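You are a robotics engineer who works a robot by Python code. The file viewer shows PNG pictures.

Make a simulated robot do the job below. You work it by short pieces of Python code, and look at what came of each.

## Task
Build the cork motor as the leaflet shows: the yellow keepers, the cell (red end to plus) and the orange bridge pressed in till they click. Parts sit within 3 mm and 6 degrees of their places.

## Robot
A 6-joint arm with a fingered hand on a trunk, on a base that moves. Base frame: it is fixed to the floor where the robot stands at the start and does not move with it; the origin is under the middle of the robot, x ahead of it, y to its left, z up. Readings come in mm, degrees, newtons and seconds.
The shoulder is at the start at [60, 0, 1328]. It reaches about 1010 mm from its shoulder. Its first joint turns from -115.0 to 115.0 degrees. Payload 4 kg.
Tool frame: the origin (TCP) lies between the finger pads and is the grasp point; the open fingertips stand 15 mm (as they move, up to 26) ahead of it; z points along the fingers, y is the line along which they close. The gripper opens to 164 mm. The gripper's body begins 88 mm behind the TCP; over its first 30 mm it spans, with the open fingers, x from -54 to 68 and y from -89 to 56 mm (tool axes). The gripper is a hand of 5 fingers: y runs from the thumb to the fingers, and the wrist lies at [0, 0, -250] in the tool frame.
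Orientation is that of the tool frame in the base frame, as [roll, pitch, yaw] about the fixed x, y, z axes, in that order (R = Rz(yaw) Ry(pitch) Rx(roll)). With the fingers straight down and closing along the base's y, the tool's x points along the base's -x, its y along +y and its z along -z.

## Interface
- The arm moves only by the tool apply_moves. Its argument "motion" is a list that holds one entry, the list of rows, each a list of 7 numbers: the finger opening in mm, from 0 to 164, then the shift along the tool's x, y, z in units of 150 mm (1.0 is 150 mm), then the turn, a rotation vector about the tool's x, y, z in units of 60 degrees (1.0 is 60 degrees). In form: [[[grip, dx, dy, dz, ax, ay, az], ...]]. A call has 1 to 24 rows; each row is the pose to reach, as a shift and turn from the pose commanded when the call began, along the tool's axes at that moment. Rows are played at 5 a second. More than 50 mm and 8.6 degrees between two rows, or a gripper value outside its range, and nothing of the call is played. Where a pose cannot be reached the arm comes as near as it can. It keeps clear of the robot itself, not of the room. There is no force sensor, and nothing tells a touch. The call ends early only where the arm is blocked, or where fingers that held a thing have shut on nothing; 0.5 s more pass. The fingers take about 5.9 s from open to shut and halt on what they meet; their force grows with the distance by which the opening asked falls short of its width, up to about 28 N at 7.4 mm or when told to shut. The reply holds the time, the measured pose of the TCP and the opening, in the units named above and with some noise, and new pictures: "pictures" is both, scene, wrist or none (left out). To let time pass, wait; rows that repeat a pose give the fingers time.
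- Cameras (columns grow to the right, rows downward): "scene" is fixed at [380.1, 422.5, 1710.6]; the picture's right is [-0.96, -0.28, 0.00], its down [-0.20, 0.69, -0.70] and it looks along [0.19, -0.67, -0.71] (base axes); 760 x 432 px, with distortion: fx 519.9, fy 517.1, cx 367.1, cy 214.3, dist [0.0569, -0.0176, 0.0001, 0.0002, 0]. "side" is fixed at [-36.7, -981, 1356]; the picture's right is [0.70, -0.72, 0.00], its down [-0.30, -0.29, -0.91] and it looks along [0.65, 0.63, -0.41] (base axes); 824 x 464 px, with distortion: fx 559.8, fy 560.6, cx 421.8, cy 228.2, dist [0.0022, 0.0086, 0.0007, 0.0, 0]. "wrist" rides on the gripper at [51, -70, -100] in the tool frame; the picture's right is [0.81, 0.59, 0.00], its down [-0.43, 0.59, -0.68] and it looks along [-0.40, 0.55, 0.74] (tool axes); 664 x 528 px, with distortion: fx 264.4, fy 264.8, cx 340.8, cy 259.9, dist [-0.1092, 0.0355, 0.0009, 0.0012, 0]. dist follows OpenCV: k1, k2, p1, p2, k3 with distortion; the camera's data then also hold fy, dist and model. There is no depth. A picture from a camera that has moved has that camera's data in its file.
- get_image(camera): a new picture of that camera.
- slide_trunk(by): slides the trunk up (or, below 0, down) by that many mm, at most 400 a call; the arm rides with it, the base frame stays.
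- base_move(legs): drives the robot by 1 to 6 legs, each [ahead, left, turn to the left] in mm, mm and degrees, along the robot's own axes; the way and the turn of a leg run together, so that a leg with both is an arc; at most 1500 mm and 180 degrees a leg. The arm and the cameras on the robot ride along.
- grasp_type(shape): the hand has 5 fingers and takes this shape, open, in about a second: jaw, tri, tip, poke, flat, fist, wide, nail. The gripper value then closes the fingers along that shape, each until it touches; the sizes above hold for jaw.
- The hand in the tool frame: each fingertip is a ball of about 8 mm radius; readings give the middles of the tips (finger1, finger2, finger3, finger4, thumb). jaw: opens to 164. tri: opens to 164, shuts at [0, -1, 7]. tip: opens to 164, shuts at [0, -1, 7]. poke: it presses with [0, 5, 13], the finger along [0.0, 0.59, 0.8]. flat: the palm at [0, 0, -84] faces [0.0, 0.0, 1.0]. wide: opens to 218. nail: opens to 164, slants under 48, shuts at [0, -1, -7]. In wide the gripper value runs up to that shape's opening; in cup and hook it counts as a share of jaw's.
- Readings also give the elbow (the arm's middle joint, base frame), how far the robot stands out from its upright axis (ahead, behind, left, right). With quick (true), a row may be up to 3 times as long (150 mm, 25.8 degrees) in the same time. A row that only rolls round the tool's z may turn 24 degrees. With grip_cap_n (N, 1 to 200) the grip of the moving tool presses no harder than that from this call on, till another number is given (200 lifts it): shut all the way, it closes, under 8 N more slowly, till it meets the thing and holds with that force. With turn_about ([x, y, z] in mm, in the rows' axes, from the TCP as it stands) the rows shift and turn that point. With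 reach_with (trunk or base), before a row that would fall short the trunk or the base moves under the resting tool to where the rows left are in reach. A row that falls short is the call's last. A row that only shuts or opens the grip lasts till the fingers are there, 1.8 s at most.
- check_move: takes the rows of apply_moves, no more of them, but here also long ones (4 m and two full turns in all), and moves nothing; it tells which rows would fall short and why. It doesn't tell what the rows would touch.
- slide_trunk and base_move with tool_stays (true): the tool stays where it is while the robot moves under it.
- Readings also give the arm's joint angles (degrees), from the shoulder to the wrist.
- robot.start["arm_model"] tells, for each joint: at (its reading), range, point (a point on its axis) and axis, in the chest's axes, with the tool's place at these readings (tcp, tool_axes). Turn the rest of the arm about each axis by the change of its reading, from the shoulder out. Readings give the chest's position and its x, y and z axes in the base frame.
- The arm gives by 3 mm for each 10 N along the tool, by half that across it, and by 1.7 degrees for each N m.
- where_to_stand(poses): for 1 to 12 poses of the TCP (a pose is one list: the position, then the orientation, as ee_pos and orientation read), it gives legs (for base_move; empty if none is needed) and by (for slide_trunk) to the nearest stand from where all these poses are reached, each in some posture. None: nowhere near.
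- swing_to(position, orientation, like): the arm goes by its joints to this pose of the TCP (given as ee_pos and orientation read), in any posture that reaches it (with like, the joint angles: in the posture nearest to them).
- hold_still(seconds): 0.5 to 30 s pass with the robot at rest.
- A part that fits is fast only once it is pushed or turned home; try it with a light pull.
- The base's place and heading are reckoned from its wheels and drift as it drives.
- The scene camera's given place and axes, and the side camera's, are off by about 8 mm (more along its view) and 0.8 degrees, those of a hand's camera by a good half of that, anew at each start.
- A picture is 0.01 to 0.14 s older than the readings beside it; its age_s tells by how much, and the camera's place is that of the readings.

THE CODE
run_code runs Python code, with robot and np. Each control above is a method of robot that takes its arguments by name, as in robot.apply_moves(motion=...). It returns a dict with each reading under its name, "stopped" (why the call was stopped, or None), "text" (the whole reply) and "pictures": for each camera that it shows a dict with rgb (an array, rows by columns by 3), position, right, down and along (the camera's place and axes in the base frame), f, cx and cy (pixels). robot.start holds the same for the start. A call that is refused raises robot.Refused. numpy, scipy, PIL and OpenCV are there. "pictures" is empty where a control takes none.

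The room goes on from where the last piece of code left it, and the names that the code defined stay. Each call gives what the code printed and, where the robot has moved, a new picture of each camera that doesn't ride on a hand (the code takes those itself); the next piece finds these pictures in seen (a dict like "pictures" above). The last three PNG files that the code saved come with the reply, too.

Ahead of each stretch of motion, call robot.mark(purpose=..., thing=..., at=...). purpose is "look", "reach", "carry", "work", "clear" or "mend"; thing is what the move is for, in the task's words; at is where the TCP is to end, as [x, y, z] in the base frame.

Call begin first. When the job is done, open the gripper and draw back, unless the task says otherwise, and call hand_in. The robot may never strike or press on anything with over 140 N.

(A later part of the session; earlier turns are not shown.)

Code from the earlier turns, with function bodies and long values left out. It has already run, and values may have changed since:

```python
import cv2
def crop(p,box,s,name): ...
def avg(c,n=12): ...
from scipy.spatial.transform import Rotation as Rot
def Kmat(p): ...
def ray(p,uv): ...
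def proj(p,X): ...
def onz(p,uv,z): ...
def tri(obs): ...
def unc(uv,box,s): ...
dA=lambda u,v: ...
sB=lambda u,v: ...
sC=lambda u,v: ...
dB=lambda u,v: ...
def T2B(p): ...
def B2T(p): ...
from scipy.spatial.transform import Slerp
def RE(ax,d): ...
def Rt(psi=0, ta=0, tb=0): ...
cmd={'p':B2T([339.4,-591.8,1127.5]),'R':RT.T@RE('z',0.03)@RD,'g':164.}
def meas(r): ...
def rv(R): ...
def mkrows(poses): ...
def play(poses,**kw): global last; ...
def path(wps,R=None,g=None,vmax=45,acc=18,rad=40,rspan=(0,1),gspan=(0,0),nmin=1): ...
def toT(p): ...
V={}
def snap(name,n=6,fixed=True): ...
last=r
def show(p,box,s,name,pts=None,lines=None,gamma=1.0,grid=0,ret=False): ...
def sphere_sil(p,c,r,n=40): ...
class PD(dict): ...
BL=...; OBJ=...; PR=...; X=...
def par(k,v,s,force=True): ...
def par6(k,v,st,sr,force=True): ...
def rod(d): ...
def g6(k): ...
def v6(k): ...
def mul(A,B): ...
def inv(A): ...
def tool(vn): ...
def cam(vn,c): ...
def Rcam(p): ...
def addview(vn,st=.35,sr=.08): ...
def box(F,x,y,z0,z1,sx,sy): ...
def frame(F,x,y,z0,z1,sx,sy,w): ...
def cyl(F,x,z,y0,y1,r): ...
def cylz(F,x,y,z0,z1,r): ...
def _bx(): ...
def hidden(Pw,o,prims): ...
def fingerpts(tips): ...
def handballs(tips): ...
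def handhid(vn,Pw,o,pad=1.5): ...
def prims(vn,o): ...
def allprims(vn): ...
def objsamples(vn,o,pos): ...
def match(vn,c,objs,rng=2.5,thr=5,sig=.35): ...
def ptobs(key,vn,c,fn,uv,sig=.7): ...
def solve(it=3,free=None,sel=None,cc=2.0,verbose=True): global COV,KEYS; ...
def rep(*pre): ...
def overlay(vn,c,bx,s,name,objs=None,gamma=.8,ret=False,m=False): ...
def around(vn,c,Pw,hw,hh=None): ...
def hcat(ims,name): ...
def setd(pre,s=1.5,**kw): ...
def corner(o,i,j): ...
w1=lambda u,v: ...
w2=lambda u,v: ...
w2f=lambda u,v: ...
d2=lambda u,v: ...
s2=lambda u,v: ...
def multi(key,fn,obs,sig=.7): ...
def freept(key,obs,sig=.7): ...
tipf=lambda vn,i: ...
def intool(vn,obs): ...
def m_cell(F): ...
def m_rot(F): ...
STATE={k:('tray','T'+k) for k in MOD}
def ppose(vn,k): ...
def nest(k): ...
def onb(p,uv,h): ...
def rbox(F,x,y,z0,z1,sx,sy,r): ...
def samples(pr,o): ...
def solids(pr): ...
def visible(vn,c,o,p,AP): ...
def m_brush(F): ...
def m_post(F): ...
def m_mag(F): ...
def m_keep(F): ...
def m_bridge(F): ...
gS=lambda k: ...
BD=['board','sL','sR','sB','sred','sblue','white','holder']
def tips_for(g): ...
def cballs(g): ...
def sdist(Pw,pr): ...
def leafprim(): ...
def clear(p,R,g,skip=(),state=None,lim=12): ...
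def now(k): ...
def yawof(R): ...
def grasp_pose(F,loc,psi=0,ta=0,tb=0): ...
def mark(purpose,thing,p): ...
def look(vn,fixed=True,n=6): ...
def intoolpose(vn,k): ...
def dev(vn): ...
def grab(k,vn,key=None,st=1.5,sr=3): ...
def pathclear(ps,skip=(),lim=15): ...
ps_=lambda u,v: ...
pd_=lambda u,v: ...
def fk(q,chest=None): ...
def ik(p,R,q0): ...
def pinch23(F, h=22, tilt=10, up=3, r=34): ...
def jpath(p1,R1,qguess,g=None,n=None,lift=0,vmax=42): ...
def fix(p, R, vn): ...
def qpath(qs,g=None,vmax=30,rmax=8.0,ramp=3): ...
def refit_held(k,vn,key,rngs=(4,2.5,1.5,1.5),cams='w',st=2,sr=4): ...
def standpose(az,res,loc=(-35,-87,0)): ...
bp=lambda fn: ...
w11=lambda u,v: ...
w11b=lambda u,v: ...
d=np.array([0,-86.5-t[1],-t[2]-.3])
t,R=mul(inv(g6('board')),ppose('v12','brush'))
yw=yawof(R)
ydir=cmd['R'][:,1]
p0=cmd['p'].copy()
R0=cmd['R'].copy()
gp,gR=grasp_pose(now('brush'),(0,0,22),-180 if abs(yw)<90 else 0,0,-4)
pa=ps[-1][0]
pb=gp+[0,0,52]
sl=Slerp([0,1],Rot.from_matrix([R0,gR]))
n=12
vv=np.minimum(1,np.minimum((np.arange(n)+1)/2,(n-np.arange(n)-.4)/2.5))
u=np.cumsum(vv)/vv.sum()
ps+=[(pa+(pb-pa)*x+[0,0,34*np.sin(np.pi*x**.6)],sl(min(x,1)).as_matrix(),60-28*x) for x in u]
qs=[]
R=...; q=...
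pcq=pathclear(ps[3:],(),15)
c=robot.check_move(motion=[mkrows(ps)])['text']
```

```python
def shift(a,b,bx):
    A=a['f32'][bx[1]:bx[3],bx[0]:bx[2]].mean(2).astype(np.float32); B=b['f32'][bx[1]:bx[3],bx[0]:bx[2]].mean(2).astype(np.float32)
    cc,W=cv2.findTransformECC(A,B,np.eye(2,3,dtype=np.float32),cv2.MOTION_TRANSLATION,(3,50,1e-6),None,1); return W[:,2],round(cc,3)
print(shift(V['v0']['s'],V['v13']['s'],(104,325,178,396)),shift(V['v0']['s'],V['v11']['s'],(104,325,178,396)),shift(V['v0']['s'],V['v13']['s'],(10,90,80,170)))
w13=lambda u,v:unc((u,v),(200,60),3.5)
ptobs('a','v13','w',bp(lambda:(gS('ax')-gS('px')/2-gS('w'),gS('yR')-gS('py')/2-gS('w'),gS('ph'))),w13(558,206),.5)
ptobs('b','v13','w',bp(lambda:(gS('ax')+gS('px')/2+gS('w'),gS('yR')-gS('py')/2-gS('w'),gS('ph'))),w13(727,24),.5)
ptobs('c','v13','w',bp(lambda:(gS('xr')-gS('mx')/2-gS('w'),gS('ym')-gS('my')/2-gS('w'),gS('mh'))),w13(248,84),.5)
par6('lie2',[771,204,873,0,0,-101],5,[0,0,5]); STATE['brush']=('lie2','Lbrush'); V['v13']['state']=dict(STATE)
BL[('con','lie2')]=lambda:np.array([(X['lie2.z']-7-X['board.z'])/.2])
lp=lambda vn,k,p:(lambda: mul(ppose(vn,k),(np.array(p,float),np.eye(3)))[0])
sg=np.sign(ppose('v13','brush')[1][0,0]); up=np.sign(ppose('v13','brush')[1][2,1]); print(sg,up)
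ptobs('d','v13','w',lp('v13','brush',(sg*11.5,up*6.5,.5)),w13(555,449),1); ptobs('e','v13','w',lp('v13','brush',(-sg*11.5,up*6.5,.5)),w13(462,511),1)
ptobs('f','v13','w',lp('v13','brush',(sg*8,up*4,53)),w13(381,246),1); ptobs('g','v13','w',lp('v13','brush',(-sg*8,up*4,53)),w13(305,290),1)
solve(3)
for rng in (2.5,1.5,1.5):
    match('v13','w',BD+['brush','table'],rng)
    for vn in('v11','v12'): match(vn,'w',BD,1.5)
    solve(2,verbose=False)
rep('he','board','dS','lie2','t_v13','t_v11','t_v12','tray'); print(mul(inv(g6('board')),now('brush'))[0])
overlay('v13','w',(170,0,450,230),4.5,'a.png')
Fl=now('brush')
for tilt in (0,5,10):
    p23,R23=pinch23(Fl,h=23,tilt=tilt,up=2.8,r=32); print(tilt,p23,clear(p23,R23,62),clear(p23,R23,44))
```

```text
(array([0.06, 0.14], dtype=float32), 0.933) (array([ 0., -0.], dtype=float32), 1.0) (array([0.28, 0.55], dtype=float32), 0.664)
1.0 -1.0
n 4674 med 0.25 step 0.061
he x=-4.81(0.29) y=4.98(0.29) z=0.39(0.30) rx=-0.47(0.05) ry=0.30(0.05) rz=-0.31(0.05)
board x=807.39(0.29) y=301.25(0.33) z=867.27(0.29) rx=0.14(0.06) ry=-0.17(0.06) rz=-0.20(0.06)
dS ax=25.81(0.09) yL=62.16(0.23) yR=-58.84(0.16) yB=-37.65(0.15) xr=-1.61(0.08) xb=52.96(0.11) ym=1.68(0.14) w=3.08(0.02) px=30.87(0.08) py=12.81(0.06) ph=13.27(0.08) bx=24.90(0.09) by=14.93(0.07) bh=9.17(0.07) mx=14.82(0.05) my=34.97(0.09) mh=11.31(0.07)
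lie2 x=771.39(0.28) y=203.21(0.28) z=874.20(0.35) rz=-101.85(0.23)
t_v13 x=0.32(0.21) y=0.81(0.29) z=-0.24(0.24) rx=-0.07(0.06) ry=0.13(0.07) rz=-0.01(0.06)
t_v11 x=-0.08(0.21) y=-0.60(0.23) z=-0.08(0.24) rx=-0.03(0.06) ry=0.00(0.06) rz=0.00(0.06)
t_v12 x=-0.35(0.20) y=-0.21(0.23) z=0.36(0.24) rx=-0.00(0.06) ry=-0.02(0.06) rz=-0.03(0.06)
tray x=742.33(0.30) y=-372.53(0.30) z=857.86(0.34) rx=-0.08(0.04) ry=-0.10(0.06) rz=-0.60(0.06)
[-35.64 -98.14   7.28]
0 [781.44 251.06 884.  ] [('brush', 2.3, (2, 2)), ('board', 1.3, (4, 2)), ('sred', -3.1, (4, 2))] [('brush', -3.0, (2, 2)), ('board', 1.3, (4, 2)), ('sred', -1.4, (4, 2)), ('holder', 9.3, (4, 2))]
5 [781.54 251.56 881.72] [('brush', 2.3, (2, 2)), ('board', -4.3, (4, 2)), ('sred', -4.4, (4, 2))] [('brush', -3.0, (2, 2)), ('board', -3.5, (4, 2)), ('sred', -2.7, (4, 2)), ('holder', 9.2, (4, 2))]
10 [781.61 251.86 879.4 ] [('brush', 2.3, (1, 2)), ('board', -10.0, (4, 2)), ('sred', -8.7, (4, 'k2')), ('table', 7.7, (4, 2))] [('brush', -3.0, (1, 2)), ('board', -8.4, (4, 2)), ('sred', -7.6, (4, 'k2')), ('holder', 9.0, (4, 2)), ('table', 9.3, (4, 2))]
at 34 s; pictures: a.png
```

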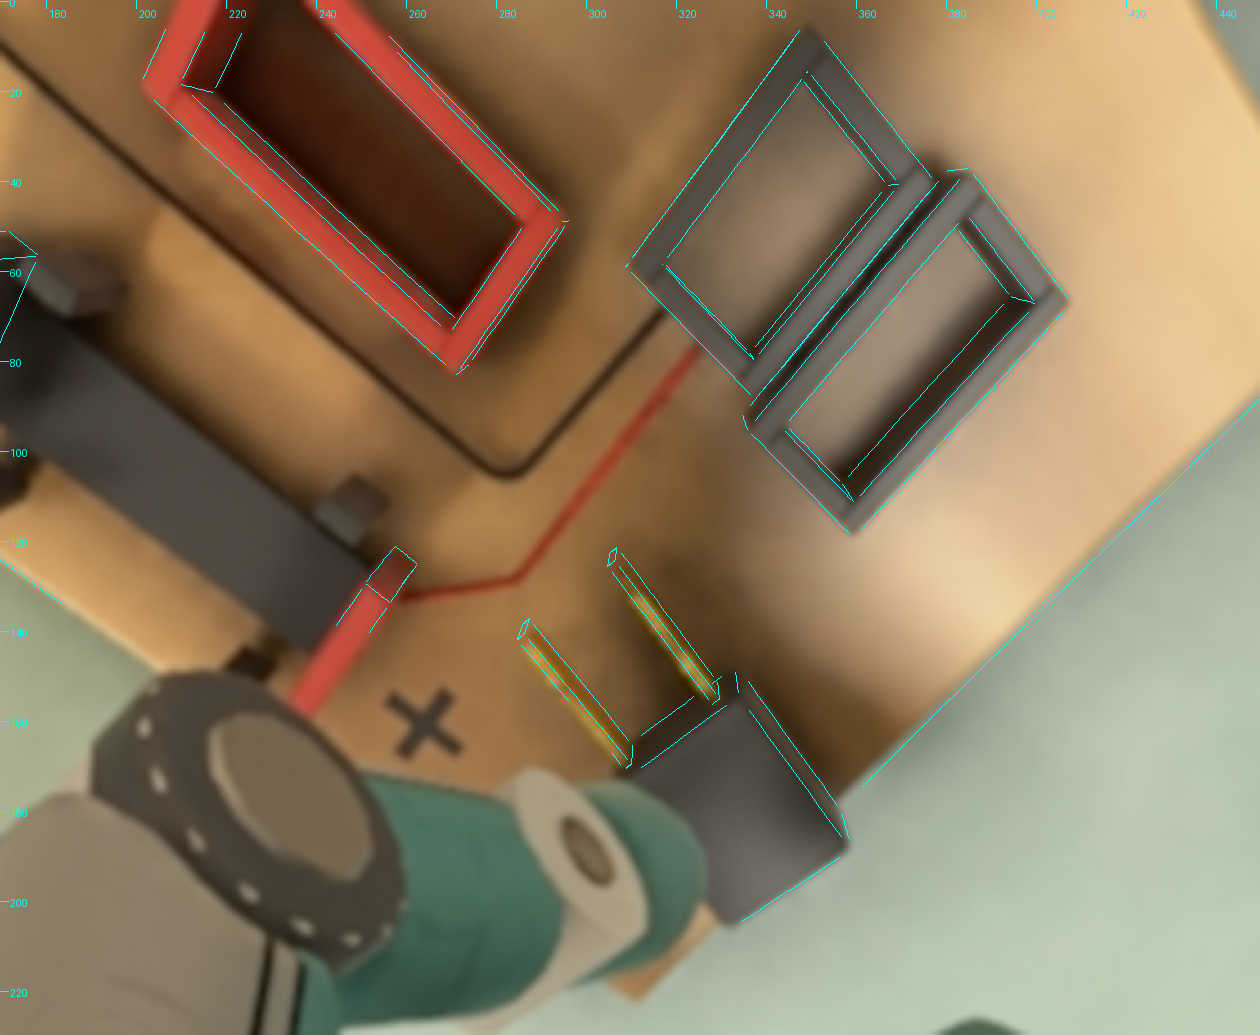

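```python
c23=Fl[0]+Fl[1][:,2]*23.5; Rz_=RE('z',7); Fl2=(c23-Rz_@Fl[1][:,2]*23.5,Rz_@Fl[1])
p23,R23=pinch23(Fl2,h=23.5,tilt=-1,up=2.8,r=32)
setd('dK',1,x=15.5,y=17.5,sx=3,sy=6,h=(18,3))
OBJ['clips']=lambda vn:[box(g6('board'),X['dC.x']+s*X['dK.x'],X['dC.y']+t*X['dK.y'],0,X['dK.h'],X['dK.sx'],X['dK.sy']) for s in(-1,1) for t in(-1,1)]
w=cam('v13','w'); print(onb(w,unc((337,520),(170,0),4.5),18),onb(w,unc((48,287),(170,0),4.5),18),onb(w,unc((372,488),(170,0),4.5),0))
print(clear(p23,R23,62),clear(p23,R23,44),dev('v13'))
pc,Rc=fix(p23,R23,'v13')
mark('mend','brush block',p23)
play(path([pc+[0,0,24]],Rc,g=62,vmax=9,acc=5)); v=look('v14')
for rng in (2.5,1.5): match('v14','w',BD+['brush'],rng); solve(2,verbose=False)
print(dev('v14'),tool('v14')[0]-p23)
overlay('v14','w',(230,100,470,340),4,'a.png')
```

```text
[-33.77 -17.29  18.14] [-33.76  20.36  18.05] [-32.92 -17.6    0.14]
[('brush', 1.5, (2, 2)), ('board', 1.4, (1, 2)), ('sred', 5.0, (4, 2)), ('holder', 9.5, (4, 2)), ('clips', -1.8, (4, 2))] [('brush', -3.3, (1, 2)), ('board', 1.5, (1, 2)), ('sred', 5.7, (4, 2)), ('holder', 3.4, (4, 2)), ('clips', -2.9, (4, 2))] [ 1.15 -0.88 -0.72 -0.19  0.12 -0.1 ]
t 36.3 stopped None cmd [777.26 252.76 909.17] meas-cmd [-0.15 -2.86  1.53] [-0.12 -0.01 -0.13] open 62.7
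  tips [[22.8, 30.7, 6.3], [-23.1, 31.0, 5.9], [0.4, -38.6, 6.0]] q [-11.4, 59.4, 0.0, 86.3, 1.3, 33.4, 125.4] chestz 1327.0
[-0.08 -2.98  0.48 -0.01 -0.11 -0.32] [-1.22 -2.1  25.2 ]
at 36 s; pictures: scene, side, a.png
```

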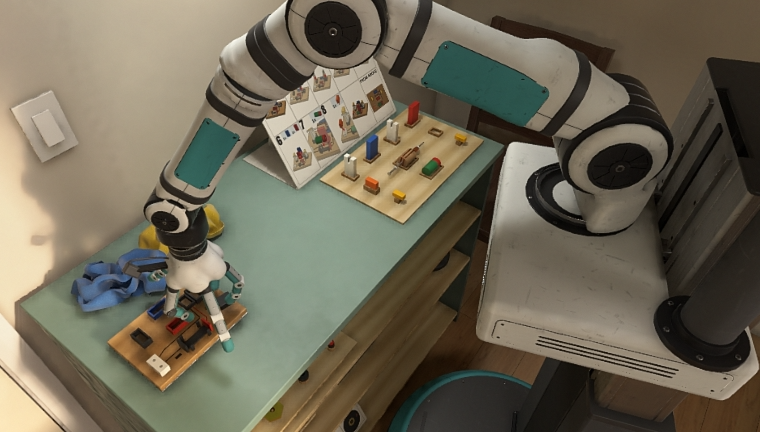

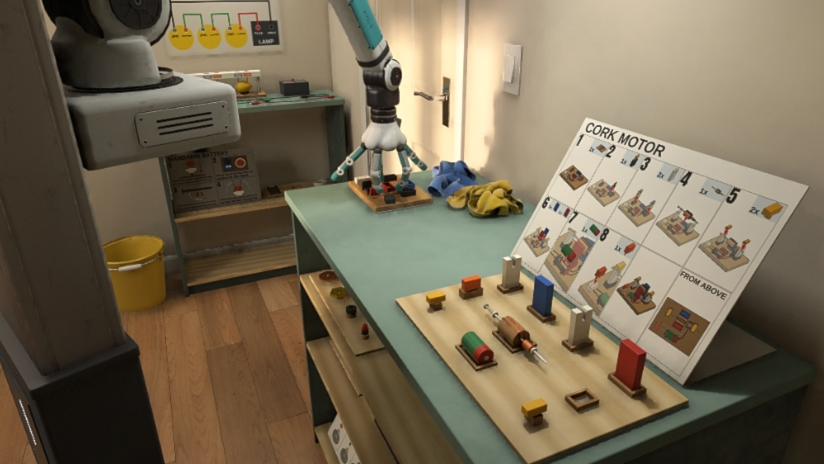

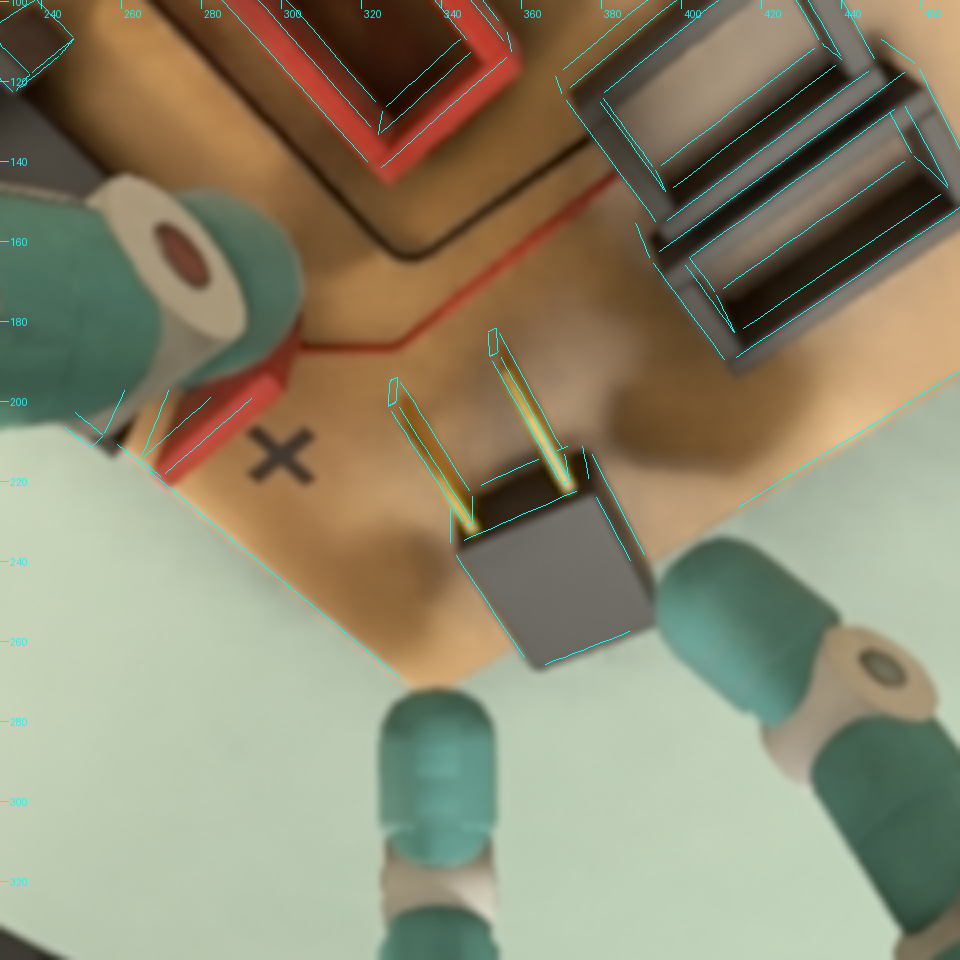

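```python
src3=r'''
from scipy.ndimage import gaussian_filter
from scipy.optimize import minimize
def edgescore(vn,c,objs,sig=.7):
    p=cam(vn,c); AP=allprims(vn); Ps=[];Ts=[]
    for o in objs:
        Pw,T,U,ok=visible(vn,c,o,p,AP); Ps.append(Pw[ok]); Ts.append(T[ok])
    Pw=np.concatenate(Ps); T=np.concatenate(Ts); U=proj(p,Pw); t=proj(p,Pw+.1*T)-U; t/=np.linalg.norm(t,axis=1)[:,None]; N=np.c_[-t[:,1],t[:,0]]
    im=255*(p['f32']/255)**.7
    gx=gaussian_filter(im,(sig,sig,0),order=(0,1,0)).astype(np.float32); gy=gaussian_filter(im,(sig,sig,0),order=(1,0,0)).astype(np.float32)
    def sc(Q):
        u=proj(p,Q).astype(np.float32)[None]
        g=cv2.remap(gx,u,None,cv2.INTER_LINEAR)[0]*N[:,:1]+cv2.remap(gy,u,None,cv2.INTER_LINEAR)[0]*N[:,1:]
        return np.sqrt(np.linalg.norm(g,axis=1)).mean()
    return Pw,sc,p
def coarse_view(vn,objs,r=3.):
    Pw,sc,p=edgescore(vn,'w',objs); best=None
    for a in np.arange(-r,r+.01,.3):
        for b in np.arange(-r,r+.01,.3):
            for c in(-1.2,0,1.2):
                d=p['R']@[a,b,c]; s=sc(Pw-d)
                if best is None or s>best[0]: best=(s,d)
    for n,x in zip('xyz',best[1]): X['t_'+vn+'.'+n]=X['t_'+vn+'.'+n]+x
    return best[1]
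def locate(vn,objs,full=False,rngs=(1.8,1.3,1.2)):
    d=coarse_view(vn,objs)
    for rng in rngs:
        match(vn,'w',objs,rng)
        solve(2,free=(None if full else lambda k:k.startswith('t_'+vn+'.')),sel=(None if full else lambda k:k[0]==vn),verbose=False)
    rs=np.concatenate([BL[(vn,'w',o)]()/BL[(vn,'w',o)].W for o in objs if (vn,'w',o) in BL])
    print(vn,'coarse',d,'n',len(rs),'med px',np.median(np.abs(rs)).round(2),'t',v6('t_'+vn),'dev',dev(vn))
'''
open('fit3.py','w').write(src3); exec(src3)
for k in list(PR):
    if k.startswith('t_v'): PR[k]=(0,.1 if '.r' in k else .5)
addview.__defaults__=(.5,.1)
for k in list(BL):
    if k[:3]==('v2','w','pt') and k[3] in('tip1','tip2','tip4'): del BL[k]
setd('dK',1,x=15.5,y=19,sx=3,sy=6,h=(18,2)); setd('dC',1,x=-49,y=1.6,gap=52.5,t=(3,.5),sx=25,h=(20,2))
if 'clips' not in BD: BD.append('clips')
locate('v14',BD+['brush'],True)
for it in range(2):
    for vn in('v11','v12','v13','v14'): match(vn,'w',BD+(['brush'] if vn in('v13','v14') else []),1.3)
    solve(2)
rep('he','board','dS','dC','dK','dbr','lie2'); 
for vn in ['v2','v3','v6','v7','v11','v12','v13','v14']: print(vn,v6('t_'+vn),dev(vn))
overlay('v14','w',(230,40,470,290),4,'a.png')
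```

```text
v14 coarse [ 0.19  1.61 -1.19] n 649 med px 0.17 t [ 0.13  0.95 -0.83 -0.29  0.05  0.  ] dev [-0.02 -1.55  0.02 -0.5   0.01 -0.14]
n 5958 med 0.27 step 0.085
n 5968 med 0.26 step 0.096
he x=-4.58(0.33) y=4.82(0.32) z=0.69(0.33) rx=-0.51(0.05) ry=0.26(0.05) rz=-0.30(0.06)
board x=807.36(0.34) y=301.13(0.36) z=867.48(0.33) rx=0.19(0.05) ry=-0.22(0.06) rz=-0.19(0.06)
dS ax=25.82(0.08) yL=61.95(0.23) yR=-58.93(0.15) yB=-37.80(0.14) xr=-1.52(0.07) xb=52.90(0.11) ym=1.53(0.13) w=3.02(0.02) px=30.89(0.07) py=12.83(0.05) ph=13.40(0.06) bx=24.91(0.07) by=14.91(0.05) bh=9.33(0.06) mx=14.86(0.04) my=35.01(0.07) mh=11.39(0.06)
dC x=-48.81(0.12) y=1.64(0.14) gap=52.00(0.12) t=3.66(0.05) sx=23.26(0.14) h=20.48(0.10)
dK x=15.00(0.06) y=19.16(0.08) sx=2.70(0.10) sy=5.71(0.14) h=17.37(0.19)
dbr sx=24.32(0.11) sy=14.00(0.13) h=30.44(0.15) bx=8.02(0.03) bw=7.57(0.15) bh=53.80(0.29) bt=1.28(0.06) r=2.31(0.23)
lie2 x=771.02(0.30) y=203.09(0.30) z=874.37(0.36) rz=-102.25(0.16)
v2 [ 0.07  0.19 -0.32 -0.06  0.01 -0.02] [ 0.23  0.58 -0.3  -0.02  0.08 -0.01]
v3 [ 0.3  -0.26 -0.2   0.05  0.01  0.06] [ 0.62  1.38  0.03 -0.04  0.12 -0.28]
v6 [-0.44 -0.11  0.09  0.11  0.08 -0.01] [ 0.77 -2.26 -0.41 -0.08  0.24  0.25]
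v7 [ 0.67 -0.29  0.08 -0.04  0.05  0.  ] [-0.55 -2.69 -0.38 -0.14  0.17 -0.01]
v11 [-0.2  -0.87  0.03  0.01 -0.01 -0.02] [ 0.46 -3.23 -0.48 -0.02  0.03  0.21]
v12 [-0.49 -0.47  0.44  0.05 -0.04 -0.05] [-0.56 -2.98 -0.5   0.02  0.05  0.27]
v13 [ 0.27  0.51  0.01 -0.03  0.19 -0.03] [ 1.09 -1.18 -0.47 -0.15  0.18 -0.12]
v14 [ 0.17  0.92 -0.69 -0.2   0.11  0.03] [ 0.02 -1.58  0.16 -0.42  0.07 -0.12]
at 36 s; pictures: a.png
```

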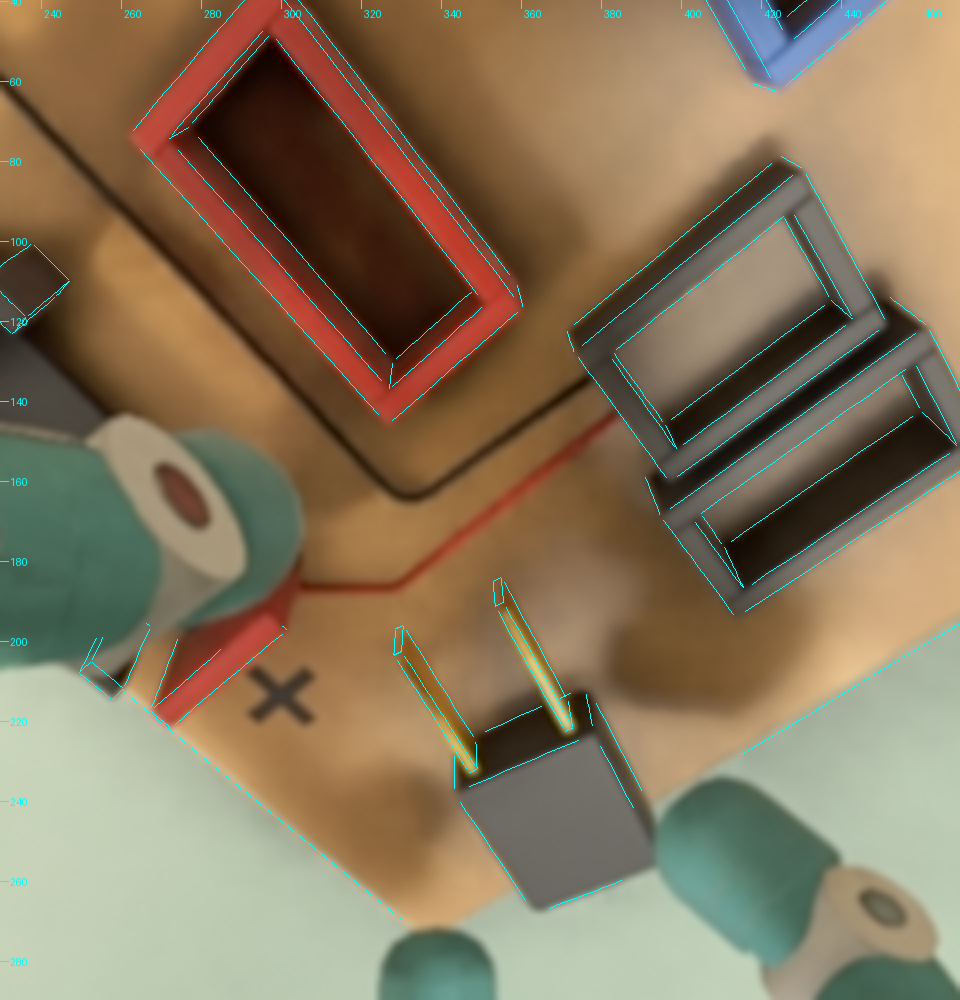

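```python
Fl=now('brush'); c23=Fl[0]+Fl[1][:,2]*23; Rz_=RE('z',4.5); Fl2=(c23-Rz_@Fl[1][:,2]*23,Rz_@Fl[1])
p23,R23=pinch23(Fl2,h=23,tilt=-1,up=2.4,r=32); print(clear(p23,R23,62),clear(p23,R23,44))
pc,Rc=fix(p23,R23,'v14')
play(path([pc+[0,0,14],pc],Rc,vmax=8,acc=5,rad=8,rspan=(0,.4))); v=look('v15',False); locate('v15',BD+['brush'])
print(tool('v15')[0]-p23, 'pinch in block',mul(inv(intoolpose('v15','brush')),(np.array([0,25.9,7]),np.eye(3)))[0])
overlay('v15','w',(250,130,470,340),4,'a.png')
```

```text
[('brush', 1.7, (2, 2)), ('board', 1.0, (1, 2)), ('sred', 2.0, (4, 2)), ('holder', 11.0, (4, 2)), ('clips', 1.9, (4, 2))] [('brush', -3.2, (1, 2)), ('board', 1.1, (1, 2)), ('sred', 3.1, (4, 2)), ('holder', 5.5, (4, 2)), ('clips', 0.1, (4, 2))]
t 37.5 stopped None cmd [779.35 252.67 884.05] meas-cmd [ 0.77 -1.98  0.35] [-0.24 -0.13  0.03] open 63.1
  tips [[22.4, 30.8, 6.2], [-23.1, 31.0, 5.9], [0.4, -38.6, 6.0]] q [-11.2, 62.9, 0.0, 84.0, 1.8, 32.0, 127.5] chestz 1327.1
v15 coarse [-0.35  0.94 -0.4 ] n 759 med px 0.21 t [-0.18  0.99 -0.04 -0.06  0.04  0.03] dev [ 0.37 -0.77 -0.03 -0.28 -0.1   0.04]
[ 0.35  0.81 -0.2 ] pinch in block [ 0.26 -2.13 23.88]
at 38 s; pictures: scene, side, a.png
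```

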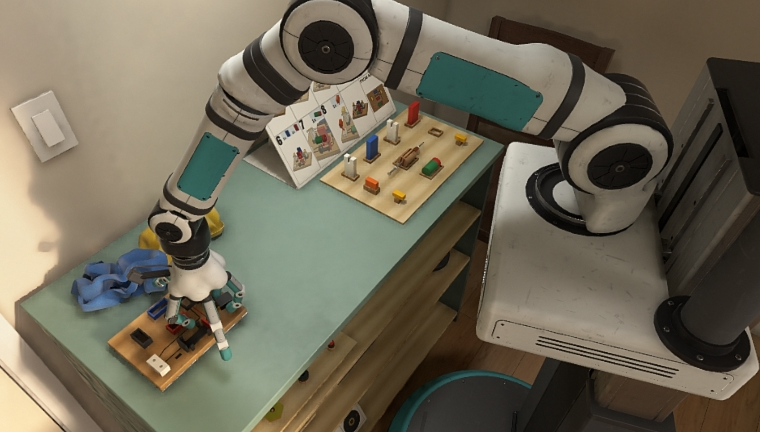

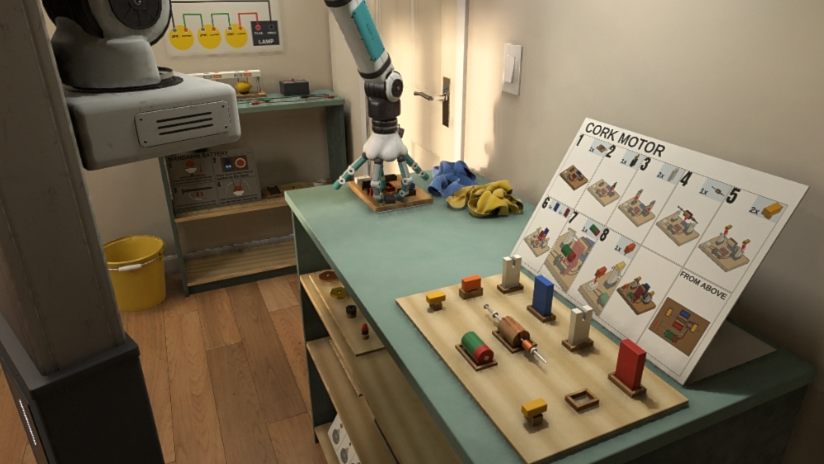

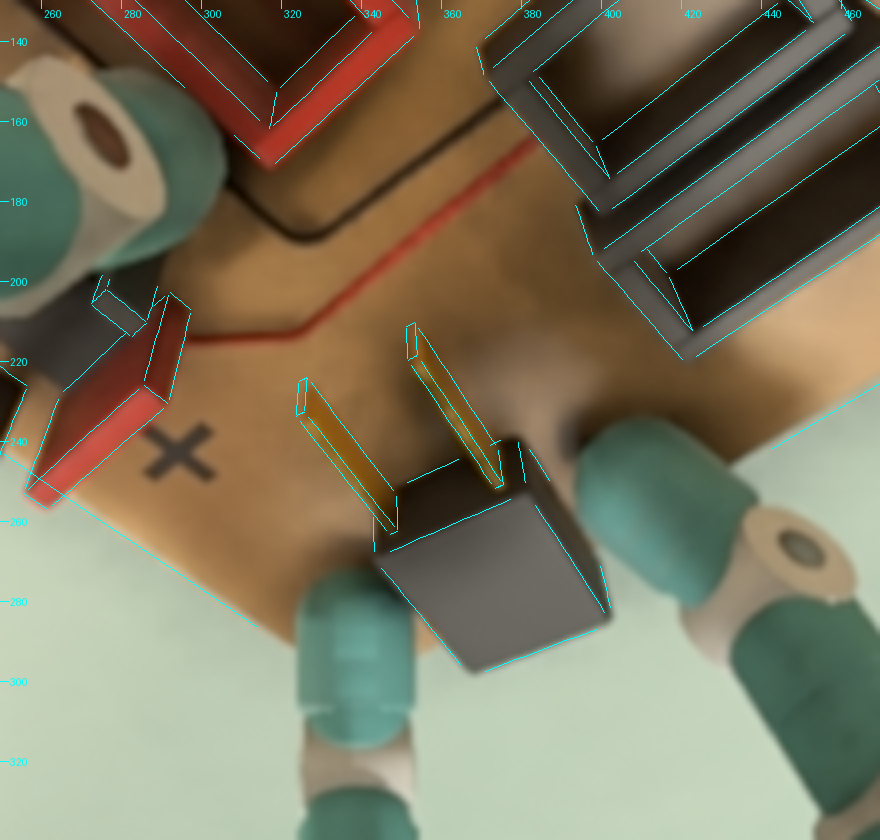

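```python
play([(cmd['p'],cmd['R'],44)]); v=look('v16',False); print(last['fingertips']); locate('v16',BD)
refit_held('brush','v16','Hb16',(5,4,2.5,1.5,1.5),st=1.5,sr=[1,4,1])
Hb=intoolpose('v16','brush'); print(Hb,'pinch in block',mul(inv(Hb),(np.array([0,24.4,6.5]),np.eye(3)))[0])
overlay('v16','w',(270,160,450,320),4,'a.png')
```

```text
t 42.7 stopped None cmd [779.35 252.67 884.05] meas-cmd [ 0.65 -2.23 -0.05] [-0.16 -0.24  0.13] open 48.1
  tips [[18.9, 24.2, 6.2], [-18.8, 25.2, 6.1], [0.3, -28.0, 5.5]] q [-11.2, 63.0, 0.0, 83.9, 1.7, 32.1, 127.5] chestz 1327.0
[[101.3, -32.7, -2.2], [18.9, 24.2, 6.2], [-18.8, 25.2, 6.1], [-100.9, -32.8, -1.5], [0.3, -28.0, 5.5]]
v16 coarse [-0.28  0.57 -0.2 ] n 587 med px 0.21 t [-0.34  0.56 -0.54 -0.06  0.15 -0.06] dev [ 0.33 -1.13 -0.61 -0.27 -0.06  0.04]
Hb16 x=-1.59(0.24) y=46.37(0.46) z=8.52(0.41) rx=-0.01(0.33) ry=0.16(0.42) rz=-1.27(0.17)
(array([-1.59, 46.37,  8.52]), array([[ 1.  ,  0.  ,  0.06],
       [ 0.06,  0.02, -1.  ],
       [-0.  ,  1.  ,  0.02]])) pinch in block [ 0.29 -2.47 21.98]
at 43 s; pictures: scene, side, a.png
```

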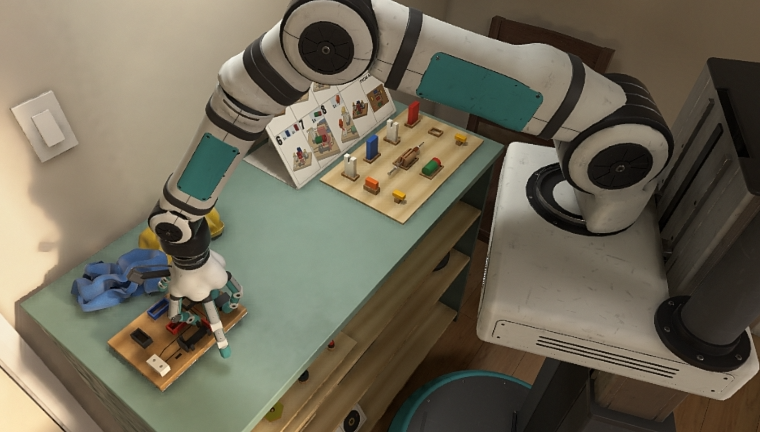

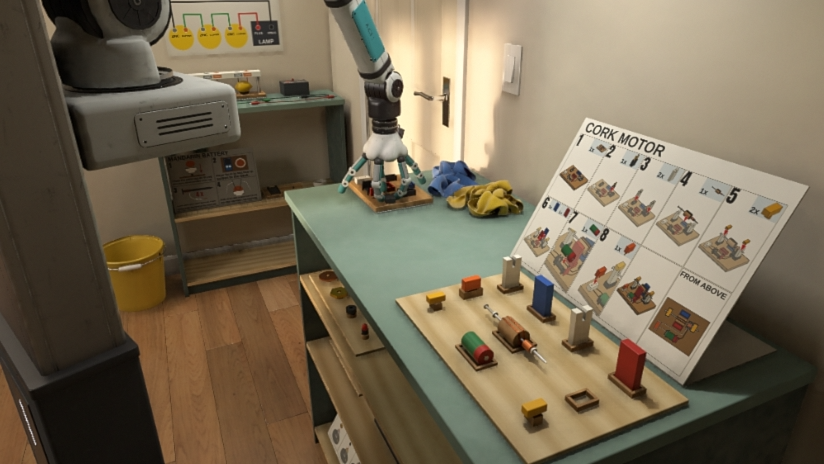

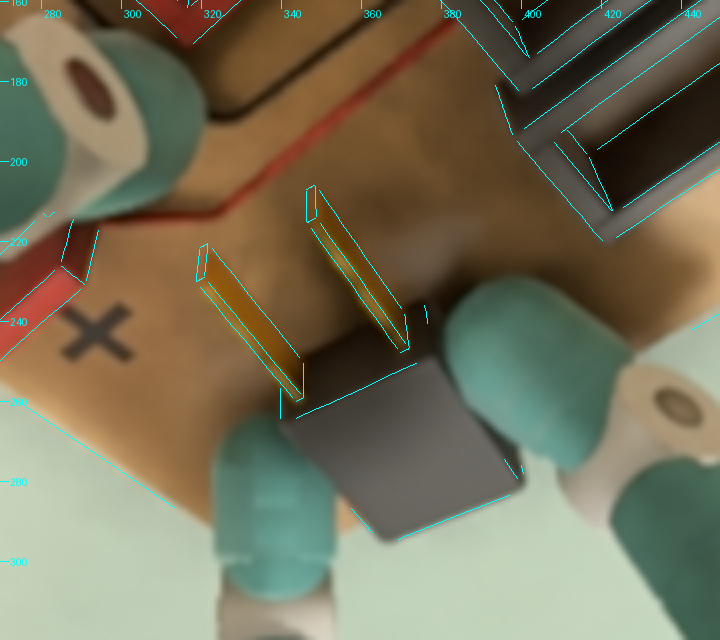

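```python
r=robot.hold_still(seconds=1.0); print(r['t'],r['opening'],r['fingertips']); last=r
```

```text
43.7 48.1 [[101.3, -32.7, -2.2], [18.9, 24.2, 6.2], [-18.8, 25.2, 6.1], [-100.9, -32.8, -1.5], [0.3, -28.0, 5.5]]
at 44 s; pictures: scene, side
```

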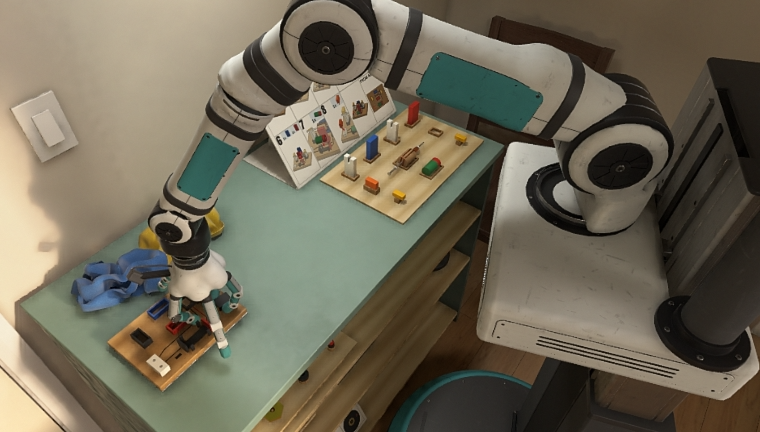

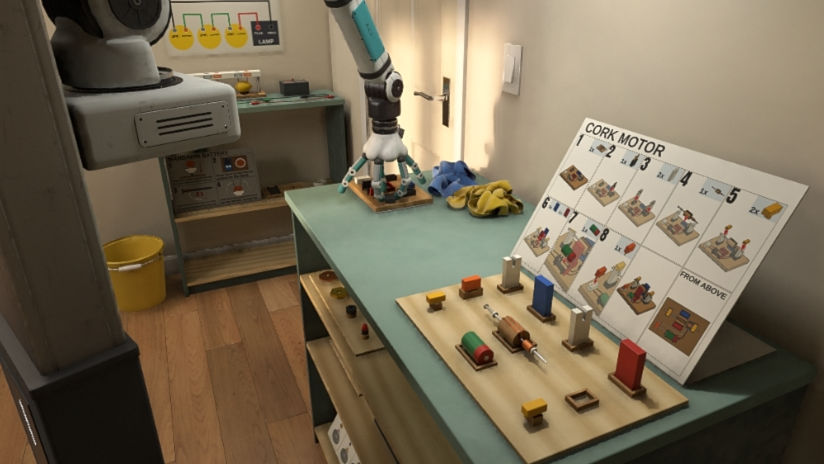

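```python
pS,Rs=standpose(84,9,(-33,-86,1.1)); print(pS,clear(pS,Rs,46,('brush',)),clear(pS,Rs,58,('brush',)),ik(pS,Rs,[12,75,0,104,110,76,0])[0].round())
pl=np.array([0,24.4,6.5]); c0=cmd['p']+cmd['R']@pl; c1=pS+[0,2.8,11]+Rs@pl; sl=Slerp([0,1],Rot.from_matrix([cmd['R'],Rs]))
ps=[(cmd['p']+[0,0,z],cmd['R'],44) for z in(2,7,14)]; n=16; j=np.arange(n); vv=np.minimum(1,np.minimum((j+.8)/3,(n-j-.4)/3)); u=np.cumsum(vv)/vv.sum()
for x in u:
    R=sl(min(x,1)).as_matrix(); c=c0+[0,0,14]+(c1-c0-[0,0,14])*x+[0,0,14*np.sin(np.pi*x**.55)]; ps.append((c-R@pl,R,44))
q=last['joint angles']; qs=[]
for p,R,g in ps: q=ik(p,R,q)[0]; qs.append(q.round())
pcq=pathclear(ps[3:],('brush',),15); print(qs[::4],pcq); c=robot.check_move(motion=[mkrows(ps)])['text']; print(c)
if c.startswith('every row') and min(x[0] for x in pcq.values())>3:
    mark('mend','brush block',pS); play(ps); v=look('v17'); print(last['fingertips'])
    locate('v17',BD); refit_held('brush','v17','Hb17',(5,4,2.5,1.5,1.5),st=1.5,sr=4)
    t,R=mul(inv(g6('board')),ppose('v17','brush')); print(t,R[:,2],yawof(R))
    overlay('v17','w',(260,150,480,360),4,'a.png')
```

```text
[772.72 213.24 915.28] [('board', -0.3, (2, 'k2')), ('table', 10.8, (2, 'k1'))] [('board', -4.6, (2, 'k2')), ('table', 7.7, (2, 'k1'))] [17. 82. -0. 87. 97. 81.  7.]
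[array([-11.,  63.,  -0.,  84.,   2.,  32., 127.]), array([ -9.,  58.,   0.,  89.,  11.,  29., 117.]), array([  0.,  55.,  -0., 101.,  73.,  28.,  49.]), array([ 10.,  63.,  -0., 101.,  96.,  51.,  17.]), array([16., 77., -0., 92., 98., 76.,  8.])] {'sred': (14.6, (4, 2), 0), 'holder': (9.4, (4, 2), 0), 'clips': (7.7, (4, 2), 0), 'board': (11.4, (2, 'k2'), 15)}
every row is in reach
fingertips at the last pose, as now bent (base frame): [[891.0, -107.0, 965.0], [819.0, -73.0, 903.0], [785.0, -56.0, 899.0], [708.0, -20.0, 953.0], [802.0, -58.0, 953.0]]
t 47.8 stopped None cmd [772.72 216.04 926.28] meas-cmd [ 2.31 -3.66 -0.58] [-0.26 -0.13 -0.1 ] open 48.1
  tips [[18.9, 24.2, 6.2], [-18.8, 25.2, 6.1], [0.3, -28.0, 5.5]] q [16.8, 79.9, 0.0, 89.2, 97.8, 80.3, 7.3] chestz 1328.2
[[101.3, -32.7, -2.2], [18.9, 24.2, 6.2], [-18.8, 25.2, 6.1], [-100.9, -32.8, -1.5], [0.3, -28.0, 5.5]]
v17 coarse [-0.68 -0.59 -0.31] n 477 med px 0.18 t [-0.79 -0.47 -0.47 -0.05 -0.03 -0.04] dev [ 0.37 -3.25 -1.44 -0.38 -0.12 -0.13]
Hb17 x=-1.65(0.19) y=45.66(0.30) z=8.50(0.29) rx=1.66(0.33) ry=2.38(0.37) rz=0.88(0.18)
[-32.59 -86.64  11.35] [0.03 0.13 0.99] -8.318335973331779
at 48 s; pictures: scene, side, a.png
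```

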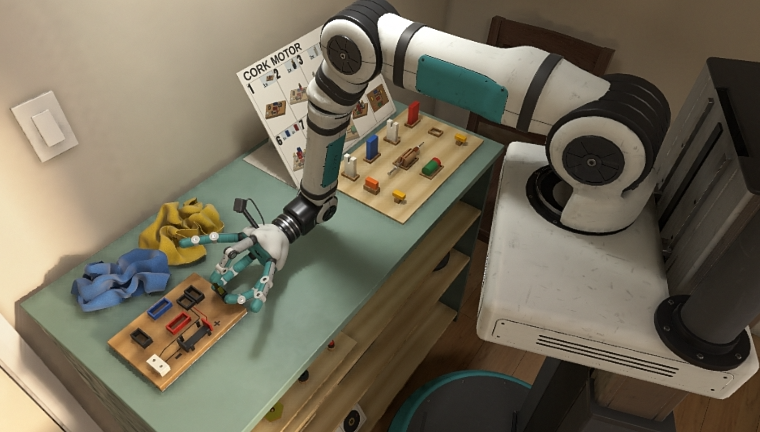

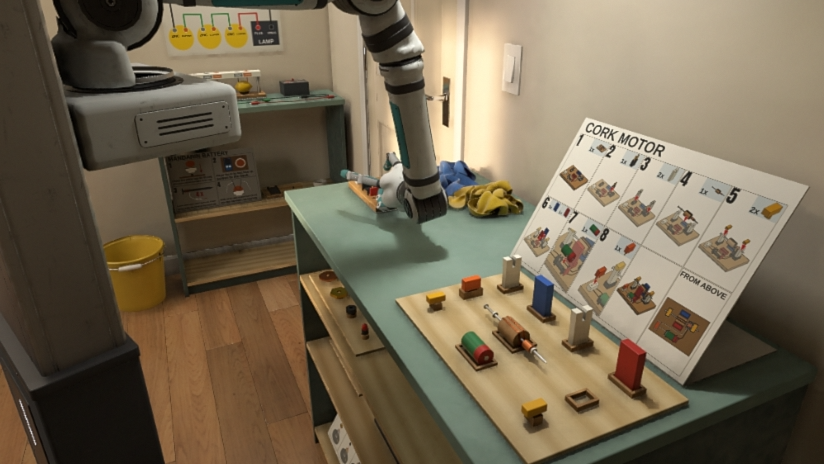

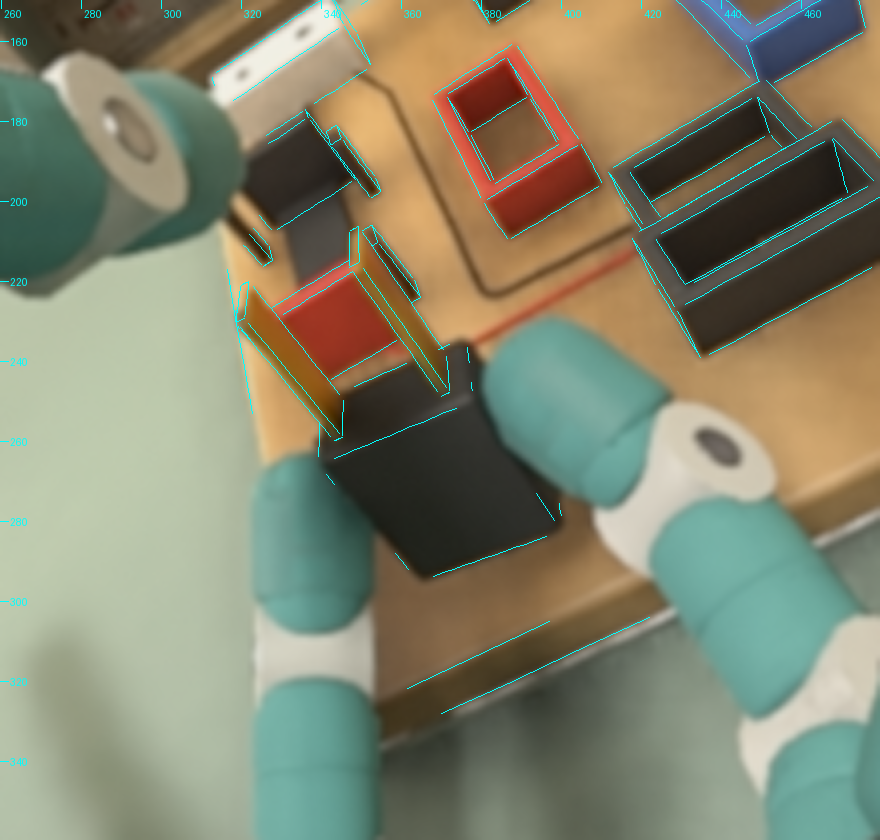

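```python
c0=cmd['p']+cmd['R']@pl; R1=RE('z',6)@cmd['R']@RE('x',-1); p1=c0-R1@pl
print(ik(p1+[0,-5,-12],R1,last['joint angles'])[0])
ps=path([p1+[0,-1.5,-10.2]],R1,vmax=3,acc=2,rspan=(0,.7))+[(p1+[0,-3,-10.9],R1,44),(p1+[0,-4.2,-11.5],R1,44)]
play(ps); look('v18',False); locate('v18',BD); refit_held('brush','v18','Hb18',(7,5,4,2.5,1.5,1.5),st=2,sr=[6,2,2])
t,R=mul(inv(g6('board')),ppose('v18','brush')); print(t,R[:,2],yawof(R))
overlay('v18','w',(260,170,480,360),4,'a.png')
```

```text
[17.29 82.6  -0.   82.94 90.6  80.81 11.17]
t 49.4 stopped None cmd [773.03 212.11 914.83] meas-cmd [ 0.32 -3.55 -0.53] [0.15 0.04 0.02] open 47.4
  tips [[18.9, 24.2, 6.2], [-18.6, 23.8, 5.7], [0.3, -28.0, 5.5]] q [17.5, 82.5, 0.0, 82.9, 90.5, 80.9, 11.3] chestz 1328.2
v18 coarse [ 0.13 -0.26 -0.31] n 573 med px 0.18 t [-0.11  0.27 -0.54 -0.04 -0.05 -0.11] dev [-0.53 -2.74 -1.01  0.06  0.03 -0.09]
Hb18 x=-1.24(0.21) y=45.03(0.31) z=9.44(0.34) rx=2.83(0.34) ry=-1.04(0.36) rz=-0.63(0.20)
[-33.17 -89.4    0.82] [0.01 0.1  1.  ] -1.0339206519534925
at 49 s; pictures: scene, side, a.png
```

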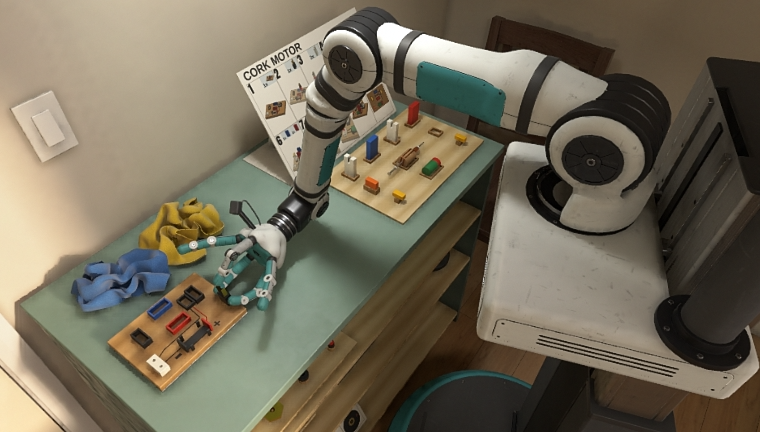

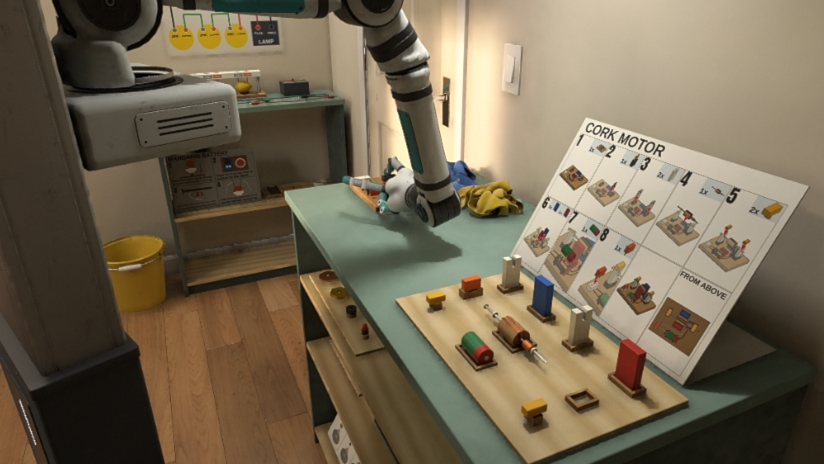

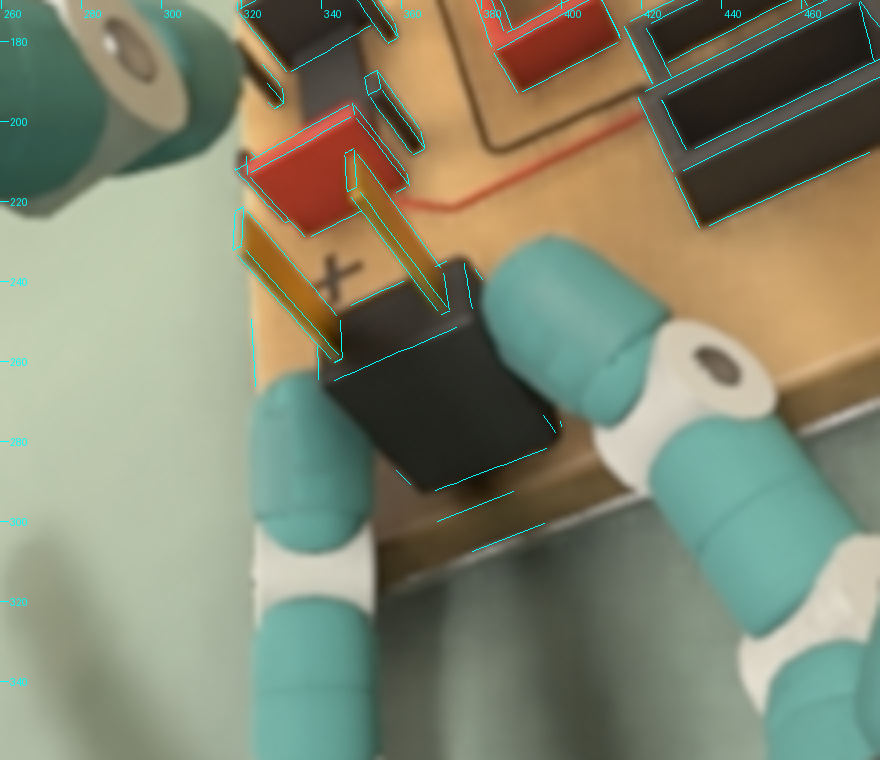

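```python
play([(cmd['p'],cmd['R'],57)]); par6('Bb2',[t[0],t[1],0,0,0,yawof(R)],[2,2,0],[0,0,4]); STATE['brush']=('board','Bb2')
look('v19',False); print(last['fingertips']); locate('v19',BD)
overlay('v19','w',(260,170,480,360),4,'a.png')
```

```text
t 50.4 stopped None cmd [773.03 212.11 914.83] meas-cmd [ 0.39 -3.74 -0.53] [0.05 0.04 0.02] open 57.7
  tips [[22.1, 30.1, 6.4], [-20.8, 28.5, 6.4], [-0.1, -37.3, 6.5]] q [17.5, 82.5, 0.0, 82.9, 90.4, 80.9, 11.4] chestz 1328.2
[[111.3, -36.2, -9.4], [22.1, 30.1, 6.4], [-20.8, 28.5, 6.4], [-113.6, -37.1, -11.1], [-0.1, -37.3, 6.5]]
v19 coarse [ 0.13 -0.26 -0.31] n 602 med px 0.18 t [-0.1   0.18 -0.4  -0.05 -0.02 -0.08] dev [-0.47 -3.01 -0.82 -0.04  0.08 -0.05]
at 50 s; pictures: scene, side, a.png
```

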